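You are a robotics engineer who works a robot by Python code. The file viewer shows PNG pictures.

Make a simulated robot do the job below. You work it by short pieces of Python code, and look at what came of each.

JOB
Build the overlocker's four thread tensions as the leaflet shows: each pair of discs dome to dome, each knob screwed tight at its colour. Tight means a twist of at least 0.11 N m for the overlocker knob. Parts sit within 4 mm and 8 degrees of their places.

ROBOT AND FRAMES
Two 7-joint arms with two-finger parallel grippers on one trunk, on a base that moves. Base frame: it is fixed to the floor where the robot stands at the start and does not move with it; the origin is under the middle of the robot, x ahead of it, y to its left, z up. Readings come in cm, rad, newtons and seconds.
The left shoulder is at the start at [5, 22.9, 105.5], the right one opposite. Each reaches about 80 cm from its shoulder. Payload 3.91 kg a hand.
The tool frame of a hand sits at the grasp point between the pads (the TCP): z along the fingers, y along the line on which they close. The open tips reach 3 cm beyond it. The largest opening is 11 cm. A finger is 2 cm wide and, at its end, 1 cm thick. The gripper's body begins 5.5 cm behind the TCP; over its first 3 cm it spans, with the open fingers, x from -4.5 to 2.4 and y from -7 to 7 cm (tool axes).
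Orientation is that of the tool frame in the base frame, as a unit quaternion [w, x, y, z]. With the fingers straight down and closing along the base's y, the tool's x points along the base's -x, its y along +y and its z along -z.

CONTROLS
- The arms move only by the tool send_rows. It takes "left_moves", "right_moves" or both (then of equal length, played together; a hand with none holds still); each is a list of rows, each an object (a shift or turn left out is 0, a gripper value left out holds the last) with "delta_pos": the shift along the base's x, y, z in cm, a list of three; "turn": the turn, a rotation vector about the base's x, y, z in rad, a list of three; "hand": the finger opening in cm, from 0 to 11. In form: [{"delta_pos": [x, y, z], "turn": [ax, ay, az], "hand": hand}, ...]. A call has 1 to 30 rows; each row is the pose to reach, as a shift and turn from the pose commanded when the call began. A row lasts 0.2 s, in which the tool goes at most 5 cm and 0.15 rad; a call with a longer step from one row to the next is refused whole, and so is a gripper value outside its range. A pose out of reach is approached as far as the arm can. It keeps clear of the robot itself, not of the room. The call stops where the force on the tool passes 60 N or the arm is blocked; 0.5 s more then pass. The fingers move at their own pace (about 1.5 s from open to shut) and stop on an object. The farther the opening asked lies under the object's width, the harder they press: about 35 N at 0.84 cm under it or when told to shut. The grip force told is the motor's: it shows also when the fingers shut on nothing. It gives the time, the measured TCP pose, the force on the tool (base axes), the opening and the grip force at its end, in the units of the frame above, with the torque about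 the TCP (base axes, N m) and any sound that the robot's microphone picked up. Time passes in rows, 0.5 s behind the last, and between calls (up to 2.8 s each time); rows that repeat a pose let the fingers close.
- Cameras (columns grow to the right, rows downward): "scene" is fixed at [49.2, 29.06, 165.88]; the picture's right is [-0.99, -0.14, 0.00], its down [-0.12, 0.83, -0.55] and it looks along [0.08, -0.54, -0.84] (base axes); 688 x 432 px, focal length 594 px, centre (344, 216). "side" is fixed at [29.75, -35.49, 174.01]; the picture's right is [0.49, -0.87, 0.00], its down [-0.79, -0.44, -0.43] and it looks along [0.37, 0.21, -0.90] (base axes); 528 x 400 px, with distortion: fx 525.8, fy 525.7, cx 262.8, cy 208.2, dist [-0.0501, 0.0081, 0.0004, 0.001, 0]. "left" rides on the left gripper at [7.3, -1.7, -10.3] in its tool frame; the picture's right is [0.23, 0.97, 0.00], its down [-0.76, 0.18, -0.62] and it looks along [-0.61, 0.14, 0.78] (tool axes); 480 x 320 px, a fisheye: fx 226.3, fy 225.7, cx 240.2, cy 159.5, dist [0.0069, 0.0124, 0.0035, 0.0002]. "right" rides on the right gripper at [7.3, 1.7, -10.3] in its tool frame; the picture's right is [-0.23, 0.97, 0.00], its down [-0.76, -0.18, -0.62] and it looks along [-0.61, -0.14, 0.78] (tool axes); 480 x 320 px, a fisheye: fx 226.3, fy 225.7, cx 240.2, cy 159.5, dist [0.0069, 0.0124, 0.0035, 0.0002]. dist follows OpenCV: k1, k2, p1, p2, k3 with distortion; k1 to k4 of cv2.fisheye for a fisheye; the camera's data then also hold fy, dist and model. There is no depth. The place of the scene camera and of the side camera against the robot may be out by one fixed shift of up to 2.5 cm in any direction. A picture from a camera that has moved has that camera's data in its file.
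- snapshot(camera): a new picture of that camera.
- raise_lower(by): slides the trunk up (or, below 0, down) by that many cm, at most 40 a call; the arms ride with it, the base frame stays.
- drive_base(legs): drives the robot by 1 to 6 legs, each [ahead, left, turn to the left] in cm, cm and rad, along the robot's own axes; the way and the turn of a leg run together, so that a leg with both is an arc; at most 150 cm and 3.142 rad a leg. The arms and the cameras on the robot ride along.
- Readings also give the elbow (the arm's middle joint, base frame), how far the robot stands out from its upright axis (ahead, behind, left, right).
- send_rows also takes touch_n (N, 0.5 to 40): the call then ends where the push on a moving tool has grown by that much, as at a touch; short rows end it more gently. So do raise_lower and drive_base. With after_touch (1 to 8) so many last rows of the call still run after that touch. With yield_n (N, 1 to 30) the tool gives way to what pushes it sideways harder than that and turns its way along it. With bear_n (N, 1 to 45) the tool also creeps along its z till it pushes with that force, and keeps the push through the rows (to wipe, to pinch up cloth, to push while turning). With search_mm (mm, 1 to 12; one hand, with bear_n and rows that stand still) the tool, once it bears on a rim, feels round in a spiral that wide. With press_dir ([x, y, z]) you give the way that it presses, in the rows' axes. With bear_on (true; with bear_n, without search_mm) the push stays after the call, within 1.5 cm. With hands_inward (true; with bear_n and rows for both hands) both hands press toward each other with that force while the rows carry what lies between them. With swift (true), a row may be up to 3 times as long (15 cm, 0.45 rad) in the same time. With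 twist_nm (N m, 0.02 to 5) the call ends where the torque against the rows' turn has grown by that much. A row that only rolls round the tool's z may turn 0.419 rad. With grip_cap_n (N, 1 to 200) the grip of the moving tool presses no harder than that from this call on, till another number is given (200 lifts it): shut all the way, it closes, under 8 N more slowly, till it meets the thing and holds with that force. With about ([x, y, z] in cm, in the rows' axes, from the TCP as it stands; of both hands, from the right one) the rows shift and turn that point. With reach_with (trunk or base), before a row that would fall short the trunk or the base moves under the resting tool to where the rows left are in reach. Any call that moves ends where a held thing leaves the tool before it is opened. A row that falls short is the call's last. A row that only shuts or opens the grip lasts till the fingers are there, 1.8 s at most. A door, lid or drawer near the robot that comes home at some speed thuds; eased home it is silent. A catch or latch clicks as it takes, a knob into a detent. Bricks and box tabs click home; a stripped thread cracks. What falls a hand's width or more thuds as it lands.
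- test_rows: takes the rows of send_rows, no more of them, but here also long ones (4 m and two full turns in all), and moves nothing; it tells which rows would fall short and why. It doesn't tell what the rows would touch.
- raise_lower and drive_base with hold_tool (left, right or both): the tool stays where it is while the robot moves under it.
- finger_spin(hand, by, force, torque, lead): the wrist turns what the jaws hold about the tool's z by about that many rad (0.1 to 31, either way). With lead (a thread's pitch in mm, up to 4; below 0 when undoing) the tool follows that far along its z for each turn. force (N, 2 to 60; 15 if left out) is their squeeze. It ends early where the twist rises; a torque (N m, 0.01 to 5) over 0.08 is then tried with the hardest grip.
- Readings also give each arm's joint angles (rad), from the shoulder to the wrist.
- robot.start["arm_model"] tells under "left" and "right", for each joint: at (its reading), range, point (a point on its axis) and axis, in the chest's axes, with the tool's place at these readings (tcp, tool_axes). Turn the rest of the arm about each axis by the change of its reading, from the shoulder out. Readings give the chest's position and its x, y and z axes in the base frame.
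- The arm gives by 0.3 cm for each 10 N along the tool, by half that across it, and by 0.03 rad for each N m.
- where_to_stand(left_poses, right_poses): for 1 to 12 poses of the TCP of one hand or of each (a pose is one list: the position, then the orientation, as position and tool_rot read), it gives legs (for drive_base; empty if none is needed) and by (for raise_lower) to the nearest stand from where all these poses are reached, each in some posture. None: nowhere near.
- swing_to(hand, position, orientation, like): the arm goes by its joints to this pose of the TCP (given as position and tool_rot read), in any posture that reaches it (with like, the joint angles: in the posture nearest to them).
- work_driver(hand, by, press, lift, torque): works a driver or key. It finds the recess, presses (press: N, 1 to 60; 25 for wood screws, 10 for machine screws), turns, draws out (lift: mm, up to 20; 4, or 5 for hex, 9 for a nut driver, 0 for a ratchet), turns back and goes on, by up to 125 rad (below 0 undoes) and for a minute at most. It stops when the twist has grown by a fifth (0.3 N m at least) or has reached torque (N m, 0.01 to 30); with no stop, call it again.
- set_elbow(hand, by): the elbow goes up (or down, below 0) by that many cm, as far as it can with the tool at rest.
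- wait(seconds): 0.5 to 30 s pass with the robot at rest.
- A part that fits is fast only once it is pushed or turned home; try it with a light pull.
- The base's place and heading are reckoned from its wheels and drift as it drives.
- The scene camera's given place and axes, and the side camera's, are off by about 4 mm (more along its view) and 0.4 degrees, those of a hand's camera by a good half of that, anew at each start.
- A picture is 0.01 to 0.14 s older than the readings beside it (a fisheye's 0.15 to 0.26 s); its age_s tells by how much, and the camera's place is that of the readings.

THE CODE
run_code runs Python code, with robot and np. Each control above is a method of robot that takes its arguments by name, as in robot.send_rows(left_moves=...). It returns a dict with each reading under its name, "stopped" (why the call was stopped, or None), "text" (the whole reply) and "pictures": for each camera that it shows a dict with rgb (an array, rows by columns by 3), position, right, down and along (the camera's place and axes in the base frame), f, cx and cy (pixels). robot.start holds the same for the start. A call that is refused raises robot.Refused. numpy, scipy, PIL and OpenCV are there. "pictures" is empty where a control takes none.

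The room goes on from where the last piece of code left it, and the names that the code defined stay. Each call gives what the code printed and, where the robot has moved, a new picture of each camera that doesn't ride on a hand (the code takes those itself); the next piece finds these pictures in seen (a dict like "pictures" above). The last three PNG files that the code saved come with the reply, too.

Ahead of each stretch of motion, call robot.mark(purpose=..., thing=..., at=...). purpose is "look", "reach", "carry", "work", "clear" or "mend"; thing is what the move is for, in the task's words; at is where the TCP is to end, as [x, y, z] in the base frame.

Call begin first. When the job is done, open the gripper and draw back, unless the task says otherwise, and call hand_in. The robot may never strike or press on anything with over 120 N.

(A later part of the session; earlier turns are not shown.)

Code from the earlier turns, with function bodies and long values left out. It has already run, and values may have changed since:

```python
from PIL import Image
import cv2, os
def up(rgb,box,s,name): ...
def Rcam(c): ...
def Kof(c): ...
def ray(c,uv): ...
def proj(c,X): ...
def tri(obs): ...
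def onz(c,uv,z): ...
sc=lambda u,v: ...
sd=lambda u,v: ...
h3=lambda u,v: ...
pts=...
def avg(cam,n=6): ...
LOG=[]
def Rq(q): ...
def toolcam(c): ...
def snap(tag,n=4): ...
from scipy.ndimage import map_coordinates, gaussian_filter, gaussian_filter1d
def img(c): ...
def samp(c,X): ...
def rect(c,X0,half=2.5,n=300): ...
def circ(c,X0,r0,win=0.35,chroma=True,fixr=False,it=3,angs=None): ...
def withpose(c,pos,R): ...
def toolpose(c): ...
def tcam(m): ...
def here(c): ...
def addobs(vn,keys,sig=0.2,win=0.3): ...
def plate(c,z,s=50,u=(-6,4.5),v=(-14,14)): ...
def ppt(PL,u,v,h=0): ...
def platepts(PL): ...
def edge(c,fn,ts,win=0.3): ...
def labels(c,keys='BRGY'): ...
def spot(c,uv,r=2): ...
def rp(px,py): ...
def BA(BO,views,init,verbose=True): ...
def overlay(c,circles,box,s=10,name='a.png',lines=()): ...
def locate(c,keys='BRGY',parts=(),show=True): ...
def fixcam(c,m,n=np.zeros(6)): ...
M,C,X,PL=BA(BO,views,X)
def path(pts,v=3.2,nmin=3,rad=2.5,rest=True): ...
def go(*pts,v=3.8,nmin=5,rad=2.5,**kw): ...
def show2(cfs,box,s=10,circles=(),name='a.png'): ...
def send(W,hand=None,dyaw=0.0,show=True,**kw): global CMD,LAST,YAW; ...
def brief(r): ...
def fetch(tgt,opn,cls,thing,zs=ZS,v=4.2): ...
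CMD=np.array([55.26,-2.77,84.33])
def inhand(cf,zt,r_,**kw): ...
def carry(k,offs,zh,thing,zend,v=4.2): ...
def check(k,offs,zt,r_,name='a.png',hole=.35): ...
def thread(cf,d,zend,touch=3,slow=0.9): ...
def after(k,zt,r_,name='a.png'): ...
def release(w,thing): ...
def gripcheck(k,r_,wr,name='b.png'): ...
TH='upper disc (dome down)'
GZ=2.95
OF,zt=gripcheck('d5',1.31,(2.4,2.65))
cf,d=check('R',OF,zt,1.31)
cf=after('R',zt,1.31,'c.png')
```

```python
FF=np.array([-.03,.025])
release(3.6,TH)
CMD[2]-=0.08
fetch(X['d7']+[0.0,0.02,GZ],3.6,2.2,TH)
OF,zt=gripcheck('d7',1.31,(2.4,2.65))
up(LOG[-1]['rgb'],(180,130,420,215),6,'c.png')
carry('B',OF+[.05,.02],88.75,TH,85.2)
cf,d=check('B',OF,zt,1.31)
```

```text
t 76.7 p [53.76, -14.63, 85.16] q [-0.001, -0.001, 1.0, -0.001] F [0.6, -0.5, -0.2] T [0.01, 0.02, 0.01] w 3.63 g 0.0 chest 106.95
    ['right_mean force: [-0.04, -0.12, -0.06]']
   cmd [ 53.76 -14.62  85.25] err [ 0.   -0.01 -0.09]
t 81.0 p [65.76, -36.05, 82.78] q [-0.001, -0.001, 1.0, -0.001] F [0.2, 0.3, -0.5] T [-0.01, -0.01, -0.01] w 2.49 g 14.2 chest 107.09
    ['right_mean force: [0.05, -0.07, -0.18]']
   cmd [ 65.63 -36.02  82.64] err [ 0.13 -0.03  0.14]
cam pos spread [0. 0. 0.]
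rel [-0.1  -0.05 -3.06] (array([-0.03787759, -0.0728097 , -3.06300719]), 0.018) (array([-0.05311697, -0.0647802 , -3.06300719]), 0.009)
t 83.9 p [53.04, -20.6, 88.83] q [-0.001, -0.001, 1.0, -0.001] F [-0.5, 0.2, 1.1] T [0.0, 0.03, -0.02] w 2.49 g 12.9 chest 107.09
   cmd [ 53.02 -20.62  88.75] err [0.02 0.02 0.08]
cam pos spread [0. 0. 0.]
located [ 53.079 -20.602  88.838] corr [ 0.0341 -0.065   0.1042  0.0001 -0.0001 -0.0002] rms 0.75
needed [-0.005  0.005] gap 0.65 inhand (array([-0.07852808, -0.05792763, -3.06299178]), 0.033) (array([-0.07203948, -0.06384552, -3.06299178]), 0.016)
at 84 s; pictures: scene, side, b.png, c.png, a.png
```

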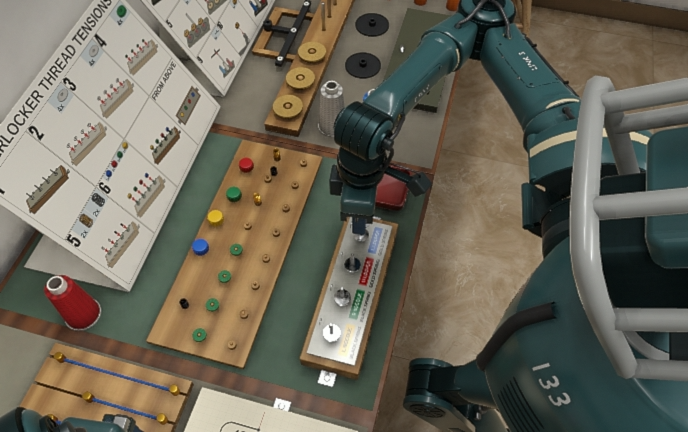

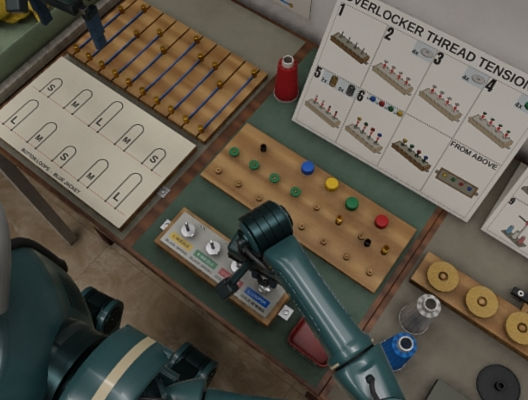

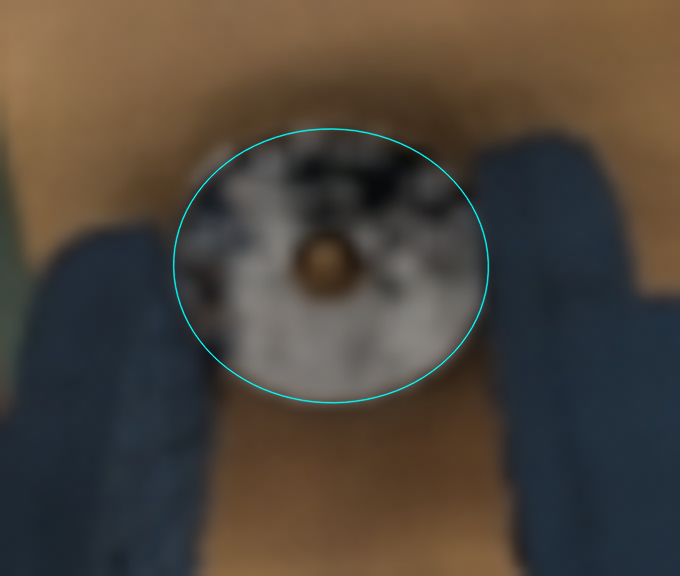

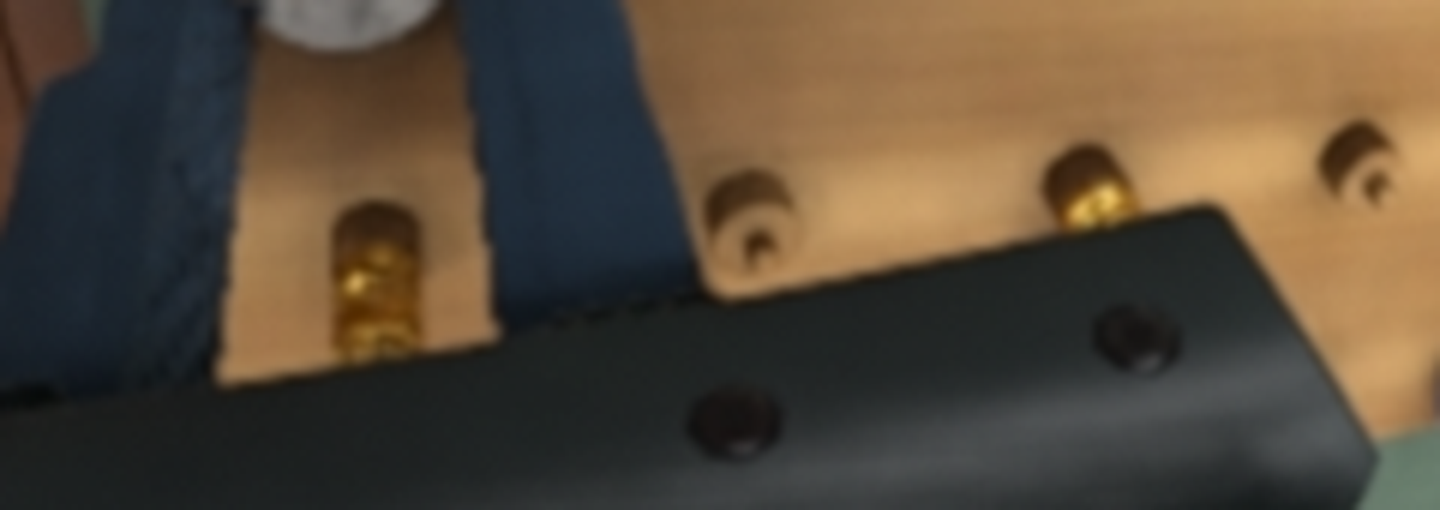

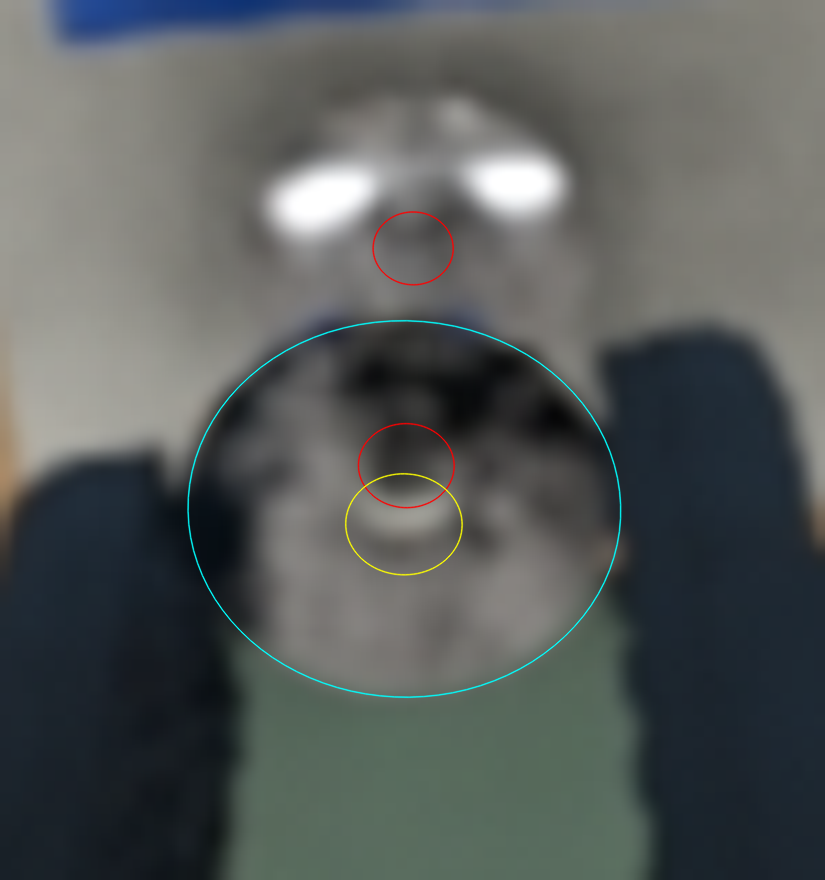

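```python
r=thread(cf,np.array([-.02,.025]),85.22)
cf=after('B',zt,1.31,'c.png')
assert cf['tp'][2]<85.6
release(3.4,TH)
TH='green felt washer';GZ=2.95
fetch(X['f0']+[0.0,0.02,GZ],3.2,1.65,TH)
OF,zt=gripcheck('f0',1.03,(1.7,2.1))
```

```text
t 86.5 p [53.07, -20.57, 85.19] q [-0.001, -0.001, 1.0, -0.001] F [-0.1, -0.1, -0.8] T [-0.01, 0.03, 0.02] w 2.49 g 13.5 chest 107.09
   cmd [ 53.   -20.59  85.13] err [0.07 0.02 0.06]
cam pos spread [0. 0. 0.]
located [ 53.127 -20.62   85.248] corr [-0.0119 -0.07    0.0808  0.0001 -0.      0.0003] rms 0.94
tcp-post [0.1  0.02 0.12] inhand (array([-0.07485043, -0.05948244, -3.06299811]), 0.026)
t 87.1 p [53.07, -20.57, 85.18] q [-0.001, -0.001, 1.0, -0.001] F [-0.6, 0.6, -0.1] T [0.0, -0.05, 0.05] w 3.42 g 0.1 chest 107.09
    ['right_mean force: [0.25, 0.11, 0.17]']
   cmd [ 53.   -20.59  85.13] err [0.07 0.02 0.05]
t 92.1 p [75.38, -0.69, 82.65] q [-0.001, -0.002, 1.0, -0.002] F [-0.1, 0.2, 0.1] T [0.02, -0.06, 0.02] w 2.02 g 13.6 chest 107.01
    ['right_mean force: [0.0, 0.3, 0.04]']
   cmd [75.36 -0.64 82.68] err [ 0.02 -0.05 -0.03]
cam pos spread [0. 0. 0.]
rel [-0.01  0.05 -3.  ] (array([ 0.03223708, -0.09089264, -3.00391511]), 0.034) (array([ 0.05401249, -0.10164197, -3.00391511]), 0.038)
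at 92 s; pictures: scene, side, c.png, b.png
```

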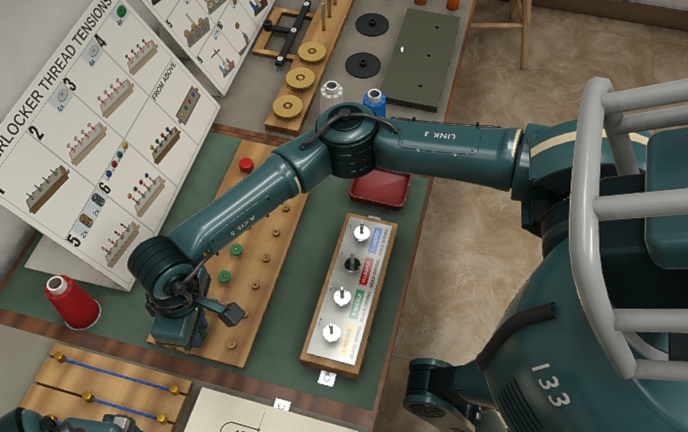

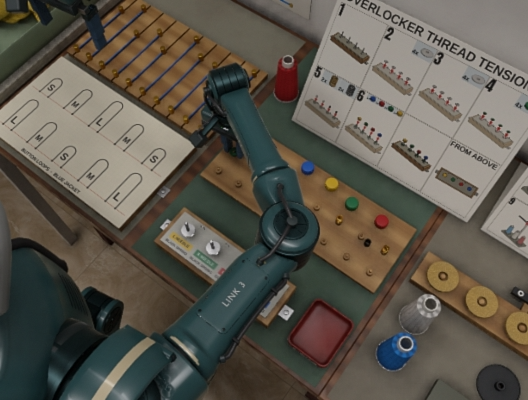

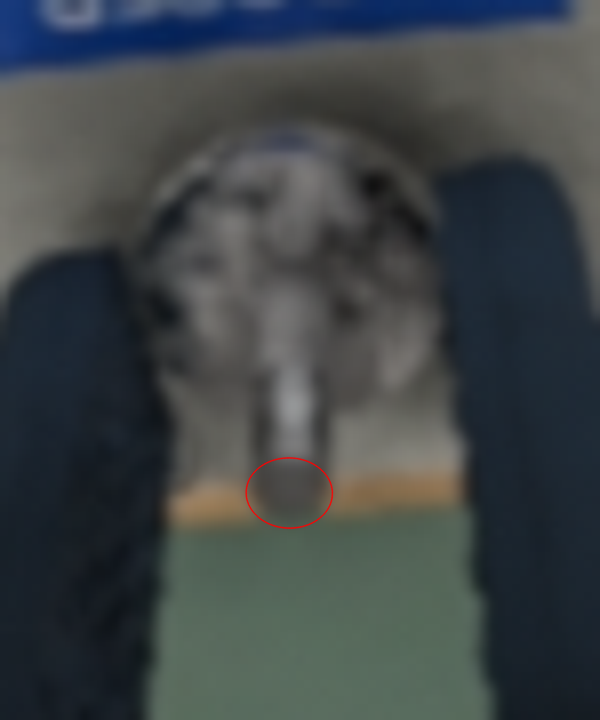

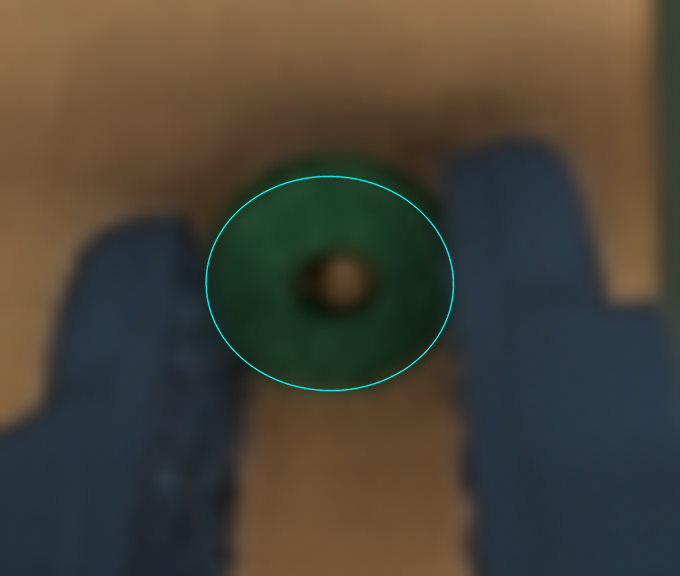

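```python
def nearfar(cf,zb,r_,show=True):
    out=[]
    for angs in (np.r_[140:221:4],np.r_[-40:41:4]):
        dc=cf['tp']+[0,-.045,-zb];th=np.radians(angs);rr=np.linspace(r_-.5,r_+.55,106)
        G=np.stack([dc[0]+np.outer(np.cos(th),rr),dc[1]+np.outer(np.sin(th),rr),np.full((len(th),len(rr)),dc[2])],-1)
        V=samp(cf,G).mean(-1);g=gaussian_filter1d(V,4,axis=1,order=1,mode='nearest');j=g.argmax(1)
        out.append(np.median((rr[j]-r_)/np.cos(th)))
    return np.round(out,3)
cg=fixcam(LOG[-1],M);ZB=cg['tp'][2]-79.41;print(ZB,nearfar(cg,ZB,1.03))
OF=np.array([0.0,-.045])
carry('Y',OF+[.04,.0],89.0,TH,85.7)
cf,d=check('Y',OF,zt,1.03)
print(nearfar(cf,ZB,1.03))
```

```text
3.322345183077701 [0.    0.245]
t 95.1 p [55.18, -2.73, 89.02] q [-0.001, -0.002, 1.0, -0.001] F [0.0, -0.1, -0.3] T [0.03, 0.04, 0.02] w 2.02 g 13.8 chest 107.01
   cmd [55.27 -2.74 89.  ] err [-0.09  0.01  0.02]
cam pos spread [0. 0. 0.]
located [55.296 -2.751 89.113] corr [ 0.0786  0.0069  0.061  -0.     -0.0001 -0.0002] rms 0.73
needed [0.012 0.009] gap 0.98 inhand (array([-0.07660042,  0.00491267, -3.00391034]), 0.036) (array([ 0.04460981, -0.10804568, -3.00391034]), 0.026)
[0.021 0.263]
at 95 s; pictures: scene, side, a.png
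```

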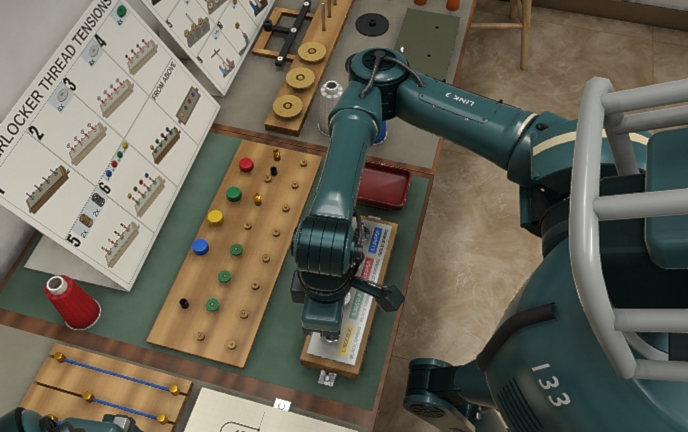

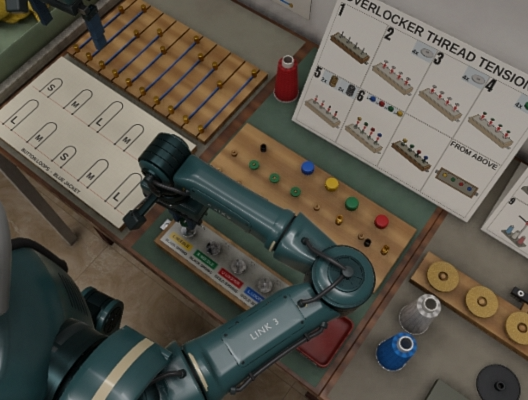

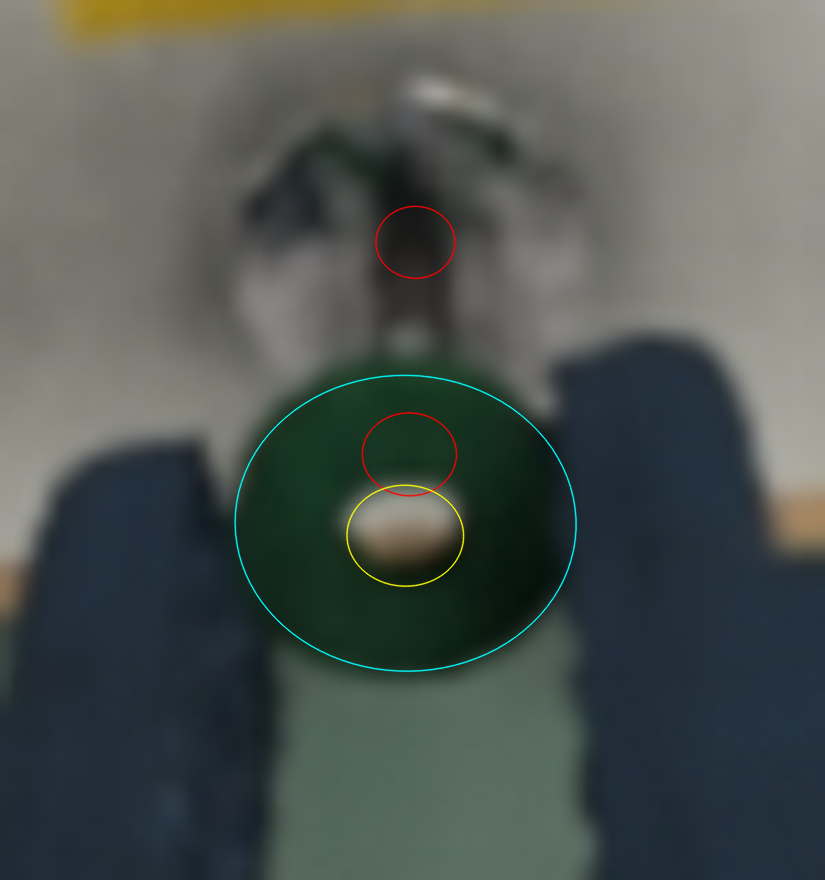

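```python
def hole(cf,zm,r=.6):
    dc=cf['tp']+[0,-.045,-zm];R_=rect(cf,dc,r,61).mean(-1);g=np.linspace(-r,r,61);A,B=np.meshgrid(g,g,indexing='ij')
    lo=np.median(R_[(np.hypot(A,B)>.5)&(np.hypot(A,B)<.6)]);m=(R_>lo+0.45*(np.percentile(R_,97)-lo))&(np.hypot(A,B)<r)
    return np.array([A[m].mean(),B[m].mean()-.045]).round(3)
print(hole(cf,ZB-.2))
r=thread(cf,np.array([-.045,.035]),85.68)
cf=after('Y',zt,1.03,'c.png');print(nearfar(cf,ZB,1.03))
```

```text
[-0.021 -0.066]
t 97.8 p [55.14, -2.58, 85.63] q [-0.001, -0.002, 1.0, -0.002] F [-0.2, 0.4, 0.7] T [-0.03, -0.03, 0.01] w 2.02 g 13.7 chest 107.01
   cmd [55.22 -2.71 85.57] err [-0.08  0.13  0.06]
cam pos spread [0. 0. 0.]
located [55.27  -2.678 85.669] corr [ 0.043  -0.0957  0.0488  0.0001 -0.0001 -0.0001] rms 0.84
tcp-post [-0.04  0.11  0.54] inhand (array([ 0.05388356, -0.09816617, -3.00390767]), 0.053)
[-0.341  0.189]
at 98 s; pictures: scene, side, c.png
```

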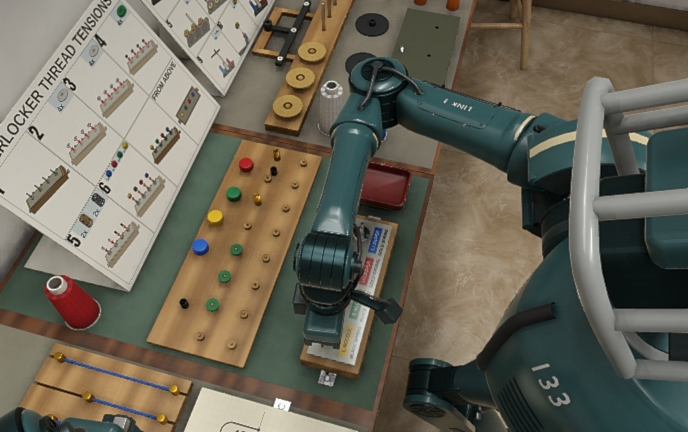

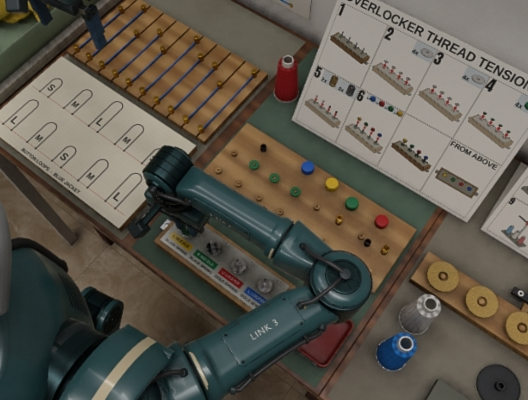

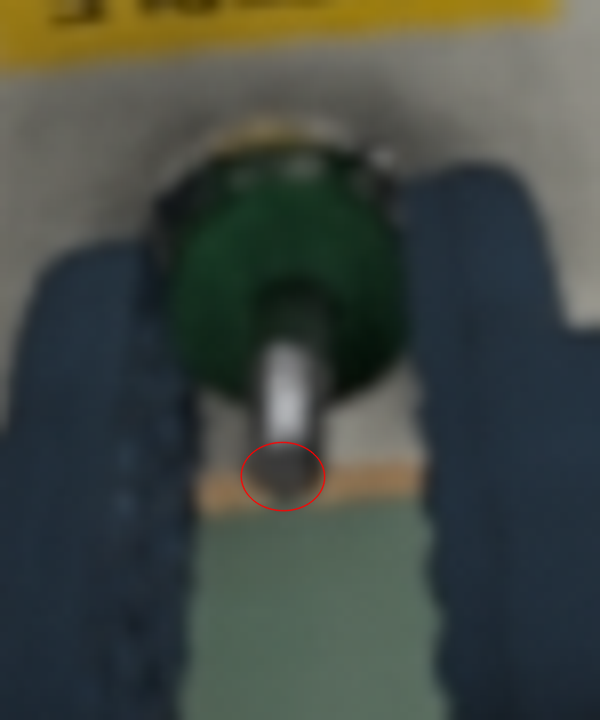

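```python
def feltfetch(fk,k):
    global OF,zt,ZB,cf,d
    release(3.2,TH)
    fetch(X[fk]+[0.0,0.02,GZ],3.2,1.65,TH)
    _,zt=gripcheck(fk,1.03,(1.7,2.1))
    cg=fixcam(LOG[-1],M);ZB=cg['tp'][2]-79.41;nf=nearfar(cg,ZB,1.03);print('nf',nf)
    OF=np.array([np.clip(nf[1]-.21,-.25,.25),-.06])
    carry(k,OF+[.04,.02],89.0,TH,85.7)
    cf,d=check(k,OF,zt,1.03);nf=nearfar(cf,ZB,1.03);x=(nf[0]+.02+nf[1]-.22)/2
    d=d+[OF[0]-x,0];print('nf',nf,'x',x,'d',d)
feltfetch('f1','G')
```

```text
t 98.3 p [55.14, -2.58, 85.62] q [-0.001, -0.002, 1.0, -0.002] F [0.4, 0.2, -0.5] T [-0.03, -0.01, 0.03] w 3.23 g 0.1 chest 107.01
    ['right_mean force: [0.01, -0.38, 0.34]']
   cmd [55.22 -2.71 85.57] err [-0.08  0.13  0.05]
t 102.2 p [74.69, -5.85, 82.61] q [-0.001, -0.002, 1.0, -0.002] F [-0.4, 0.0, -0.2] T [-0.02, 0.02, 0.03] w 2.02 g 13.7 chest 107.01
    ['right_mean force: [-0.03, -0.23, 0.15]']
   cmd [74.71 -5.79 82.68] err [-0.02 -0.06 -0.07]
cam pos spread [0. 0. 0.]
rel [-0.01 -0.03 -2.9 ] (array([-0.06350582, -0.05991693, -2.89741799]), 0.036) (array([-0.04122295, -0.07200667, -2.89741799]), 0.05)
nf [-0.092  0.204]
t 105.1 p [54.42, -8.67, 89.1] q [-0.001, -0.002, 1.0, -0.002] F [0.1, -0.3, 0.3] T [-0.01, 0.01, 0.02] w 2.02 g 13.8 chest 107.64
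   cmd [54.51 -8.7  89.  ] err [-0.09  0.03  0.1 ]
cam pos spread [0. 0. 0.]
located [54.555 -8.728 89.119] corr [ 0.1105 -0.0339  0.0823 -0.0002 -0.0001 -0.0005] rms 0.77
needed [-0.     0.049] gap 1.1 inhand (array([-0.14481306,  0.01490073, -2.89742063]), 0.044) (array([-0.05143969, -0.07788931, -2.89742063]), 0.026)
nf [-0.065  0.16 ] x -0.0525 d [0.04621859 0.04864642]
at 105 s; pictures: scene, side, b.png, a.png
```

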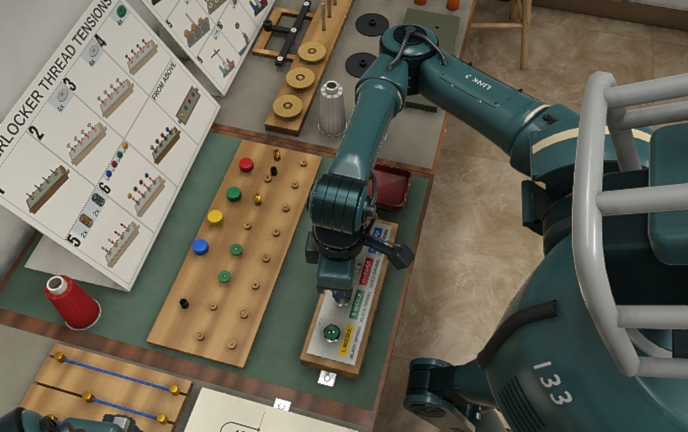

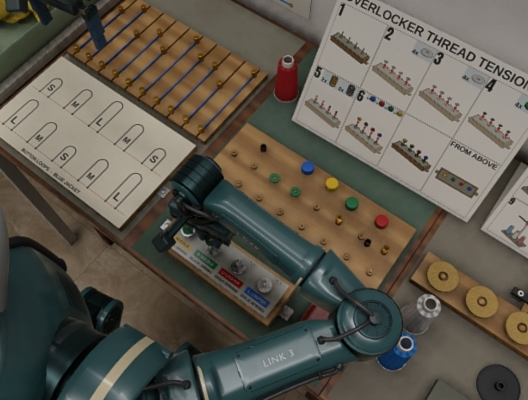

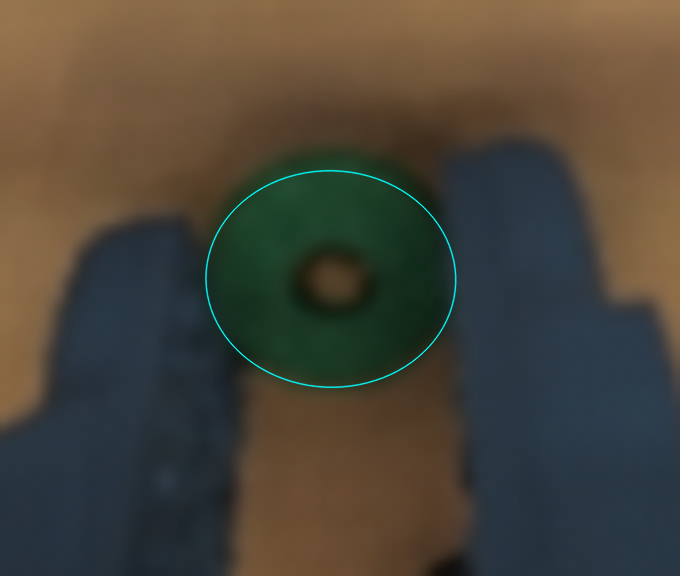

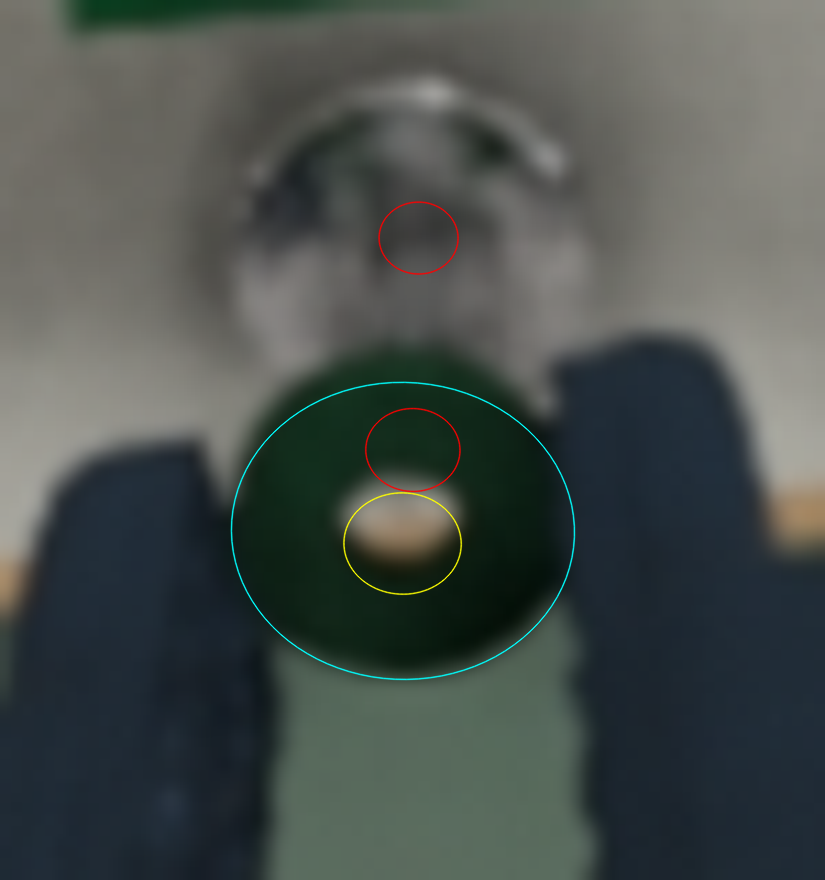

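```python
r=thread(cf,d+[-.02,.01],85.65)
cf=after('G',zt,1.03,'c.png')
assert cf['tp'][2]<86.0
feltfetch('f2','R')
```

```text
t 107.7 p [54.6, -8.56, 85.6] q [-0.001, -0.002, 1.0, -0.001] F [-0.4, 0.3, -0.1] T [-0.02, -0.01, -0.02] w 2.02 g 13.6 chest 107.64
   cmd [54.54 -8.64 85.53] err [0.06 0.08 0.07]
cam pos spread [0. 0. 0.]
located [54.611 -8.634 85.71 ] corr [ 0.0894 -0.0592  0.1247 -0.0005 -0.0001  0.0001] rms 0.9
tcp-post [0.06 0.11 0.59] inhand (array([-0.19314037,  0.01188838, -2.89742143]), 0.127)
t 108.2 p [54.6, -8.56, 85.59] q [-0.001, -0.002, 1.0, -0.001] F [0.6, -0.1, -0.4] T [-0.01, -0.01, -0.02] w 3.22 g 0.1 chest 107.64
    ['right_mean force: [-0.07, 0.03, 0.55]']
   cmd [54.54 -8.64 85.53] err [0.06 0.08 0.06]
t 112.4 p [74.02, -10.94, 82.8] q [-0.001, -0.002, 1.0, -0.001] F [-0.4, -0.3, 0.5] T [0.01, -0.03, -0.03] w 2.04 g 13.9 chest 107.64
    ['right_mean force: [-0.36, 0.04, 0.15]']
   cmd [ 74.06 -10.93  82.67] err [-0.04 -0.01  0.13]
cam pos spread [0. 0. 0.]
rel [ 0.01 -0.03 -3.04] (array([-0.02523125, -0.01973102, -3.03699874]), 0.035) (array([-0.06726781, -0.01553582, -3.03699874]), 0.027)
nf [0.044 0.333]
t 115.7 p [53.59, -14.59, 89.06] q [-0.001, -0.002, 1.0, -0.001] F [-0.1, 0.5, 0.0] T [0.0, -0.01, 0.0] w 2.04 g 13.7 chest 108.04
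   cmd [ 53.63 -14.65  89.  ] err [-0.04  0.06  0.06]
cam pos spread [0. 0. 0.]
located [ 53.717 -14.632  89.102] corr [ 0.106  -0.0768  0.0476 -0.0004 -0.0001  0.    ] rms 0.65
needed [-0.052  0.001] gap 0.94 inhand (array([-0.00953709, -0.0235663 , -3.03699107]), 0.04) (array([-0.04340354, -0.01017828, -3.03699107]), 0.04)
nf [0.073 0.311] x 0.09200000000000001 d [-0.02060076  0.00147554]
at 116 s; pictures: scene, side, c.png, b.png, a.png
```

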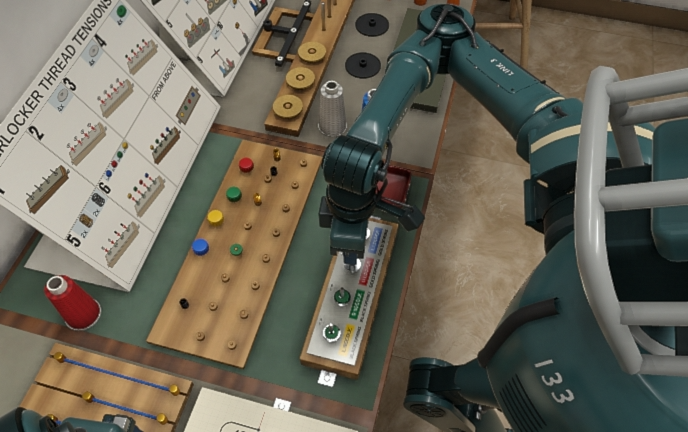

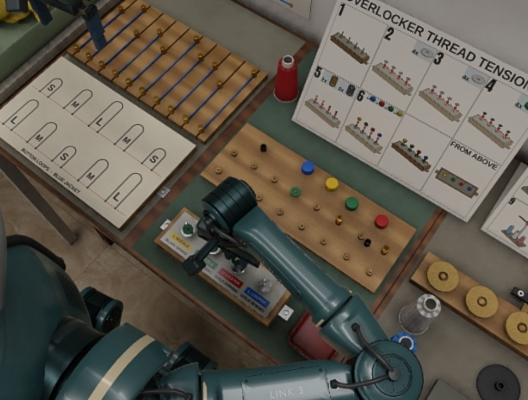

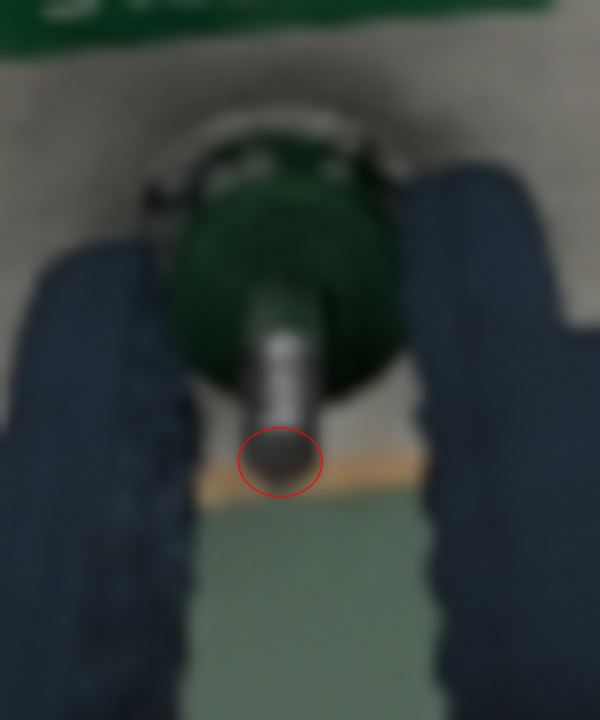

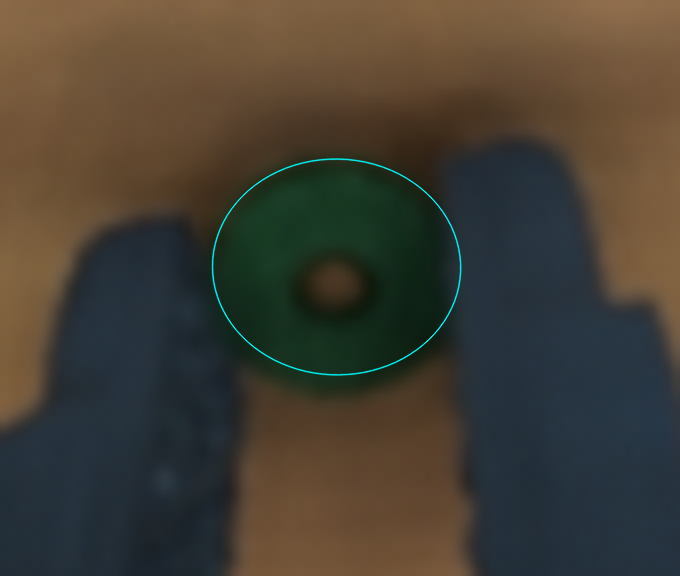

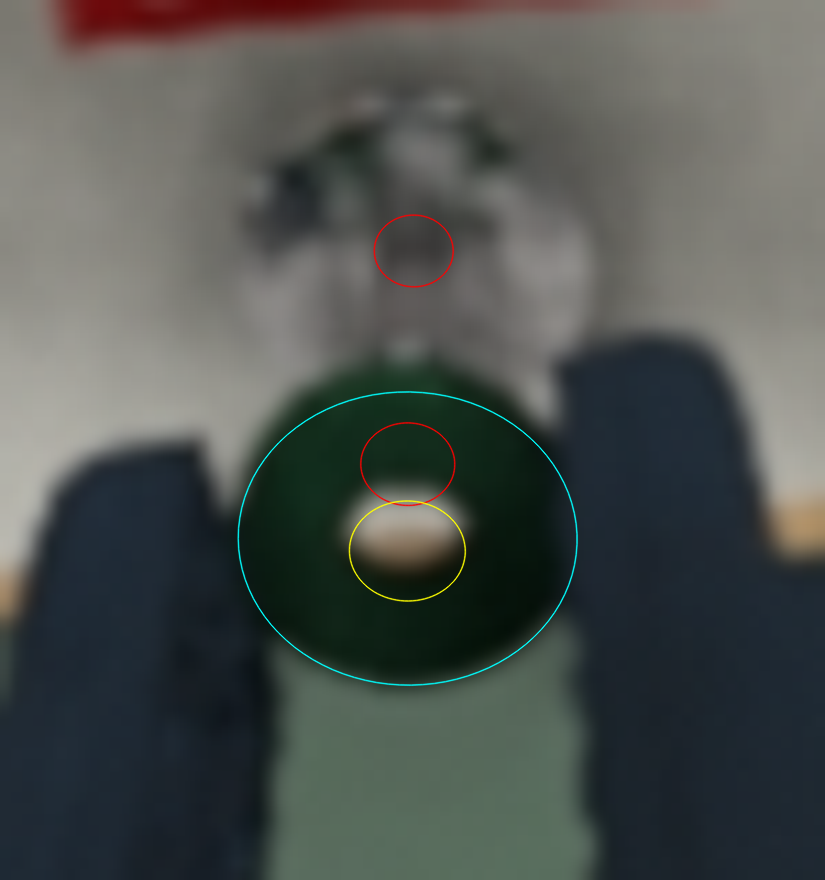

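```python
r=thread(cf,d+[-.02,.02],85.65)
cf=after('R',zt,1.03,'c.png')
assert cf['tp'][2]<86.0
feltfetch('f3','B')
```

```text
t 118.4 p [53.59, -14.69, 85.57] q [-0.001, -0.002, 1.0, -0.001] F [0.4, 1.7, 0.0] T [0.04, -0.01, 0.02] w 2.04 g 14.3 chest 108.04
   cmd [ 53.58 -14.63  85.55] err [ 0.01 -0.06  0.02]
cam pos spread [0. 0. 0.]
located [ 53.679 -14.64   85.709] corr [ 0.1197  0.0348  0.1347  0.0005 -0.0002 -0.0003] rms 0.85
tcp-post [-0.11  0.05  0.58] inhand (array([-0.03881495, -0.01025291, -3.03698776]), 0.044)
t 119.0 p [53.58, -14.69, 85.56] q [-0.002, -0.001, 1.0, -0.001] F [0.1, 0.1, -0.2] T [-0.03, 0.01, 0.04] w 3.21 g 0.1 chest 108.04
    ['right_mean force: [0.23, 0.21, -0.05]']
   cmd [ 53.58 -14.63  85.55] err [-0.   -0.06  0.01]
t 123.0 p [73.42, -16.06, 82.75] q [-0.002, -0.001, 1.0, -0.001] F [0.2, 0.5, 0.1] T [0.0, 0.01, -0.01] w 2.0 g 13.9 chest 108.07
    ['right_mean force: [0.08, -0.29, 0.0]']
   cmd [ 73.41 -16.09  82.68] err [0.01 0.03 0.07]
cam pos spread [0. 0. 0.]
rel [-0.04 -0.04 -2.98] (array([-0.00021664, -0.06718362, -2.98166614]), 0.042) (array([ 0.02877508, -0.07468307, -2.98166614]), 0.088)
nf [-0.04   0.251]
t 126.1 p [52.98, -20.62, 89.12] q [-0.002, -0.002, 1.0, -0.001] F [0.8, 0.2, 0.8] T [0.05, 0.01, 0.04] w 2.0 g 14.0 chest 108.07
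   cmd [ 52.95 -20.6   89.  ] err [ 0.03 -0.02  0.12]
cam pos spread [0. 0. 0.]
located [ 53.061 -20.538  89.143] corr [ 0.0345  0.0599  0.067   0.0004 -0.0001 -0.0001] rms 0.65
needed [-0.073 -0.045] gap 1.04 inhand (array([-0.10540898, -0.01234738, -2.98165375]), 0.031) (array([ 0.0154762 , -0.09793819, -2.98165375]), 0.027)
nf [-0.011  0.24 ] x 0.014499999999999999 d [-0.04691849 -0.04479154]
at 126 s; pictures: scene, side, c.png, b.png, a.png
```

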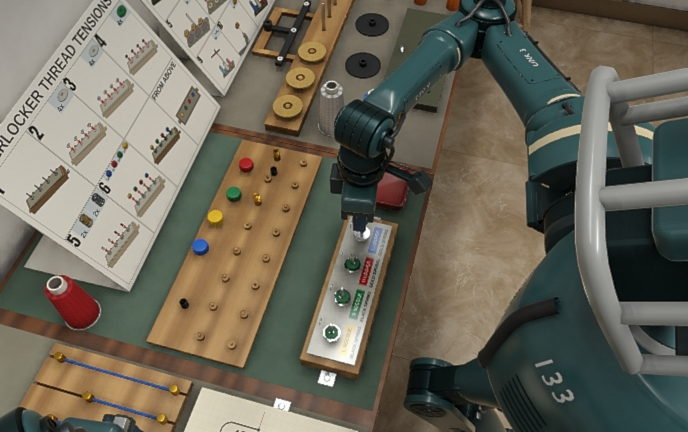

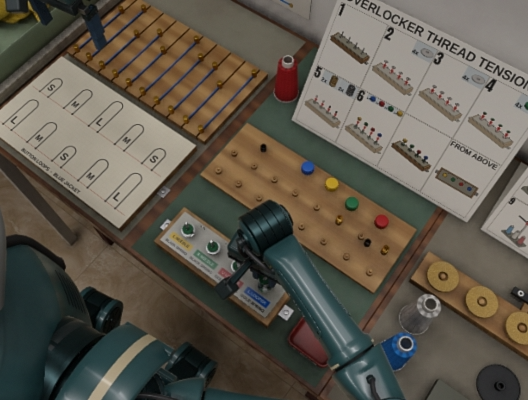

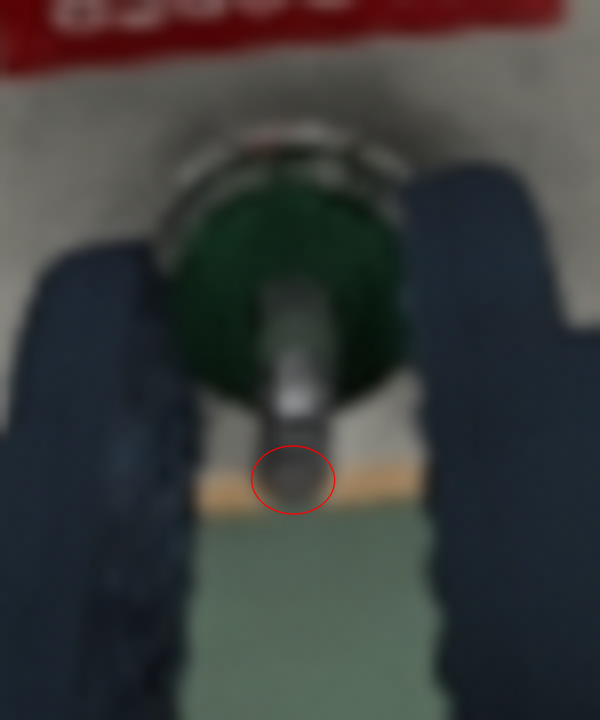

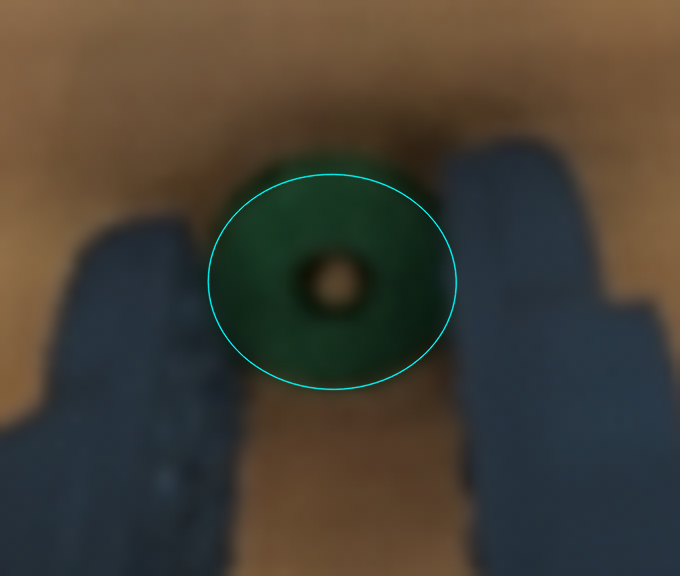

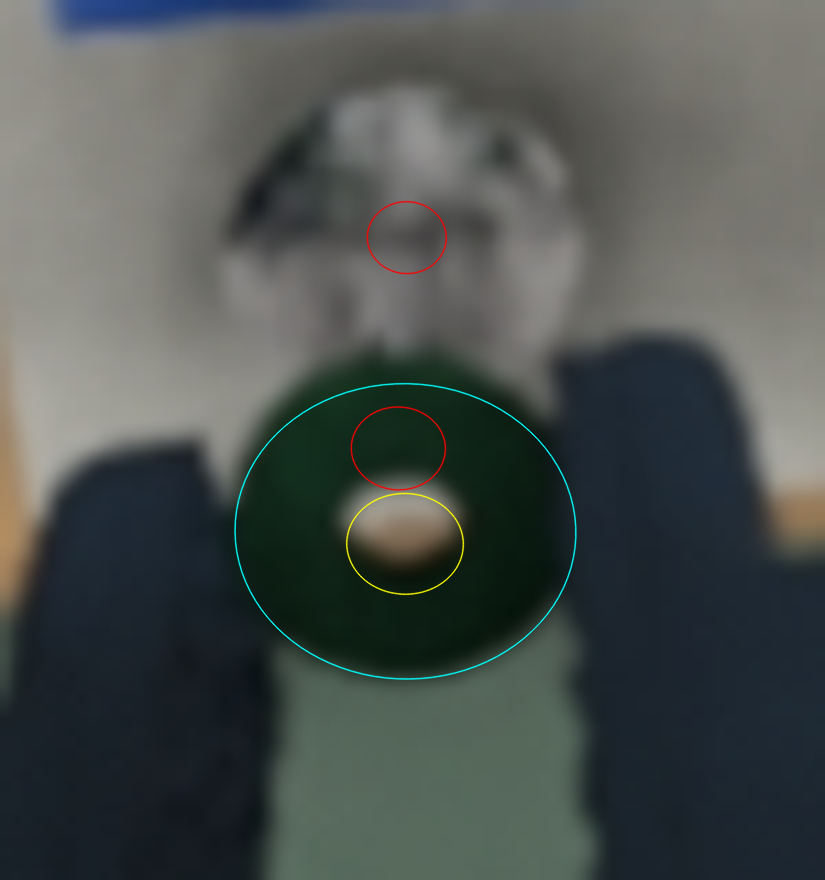

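```python
r=thread(cf,d+[-.025,.02],85.65)
cf=after('B',zt,1.03,'c.png')
tags=[x['tag'] for x in LOG]
def crops(k,cams,half=16,s=8,circles=None):
    out=[]
    for nm,cv in cams:
        u,v=proj(cv,X[k])[0]
        if not(half<u<cv['rgb'].shape[1]-half and half<v<cv['rgb'].shape[0]-half): out.append(np.zeros((2*half*s,2*half*s,3),np.uint8));continue
        box=(int(u)-half,int(v)-half,int(u)+half,int(v)+half);im=overlay(cv,circles(k) if circles else [],box,s,None).copy()
        cv2.putText(im,nm,(2,12),0,.45,(255,255,255));out.append(im)
    return np.hstack(out)
cams=[('scene',C['scene']),('side',C['side']),('h0',C['h0']),('h1',C['h1'])]+[(t,fixcam(LOG[tags.index(t)],M)) for t in ['grip f0','grip f2','grip f3']]
Image.fromarray(np.vstack([crops(k,cams) for k in ['sb0','sb1','sg0','sg1']])).save('a.png')
```

```text
t 128.7 p [52.93, -20.61, 85.7] q [-0.002, -0.001, 1.0, -0.001] F [0.1, 0.2, 0.1] T [0.01, 0.0, 0.0] w 2.0 g 13.8 chest 108.07
   cmd [ 52.88 -20.63  85.51] err [0.05 0.02 0.19]
cam pos spread [0. 0. 0.]
located [ 53.001 -20.638  85.684] corr [ 0.1104  0.0055  0.0342  0.     -0.0001  0.0001] rms 0.92
tcp-post [-0.03  0.    0.56] inhand (array([ 0.00191081, -0.08311549, -2.98166842]), 0.073)
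at 129 s; pictures: scene, side, c.png, a.png
```

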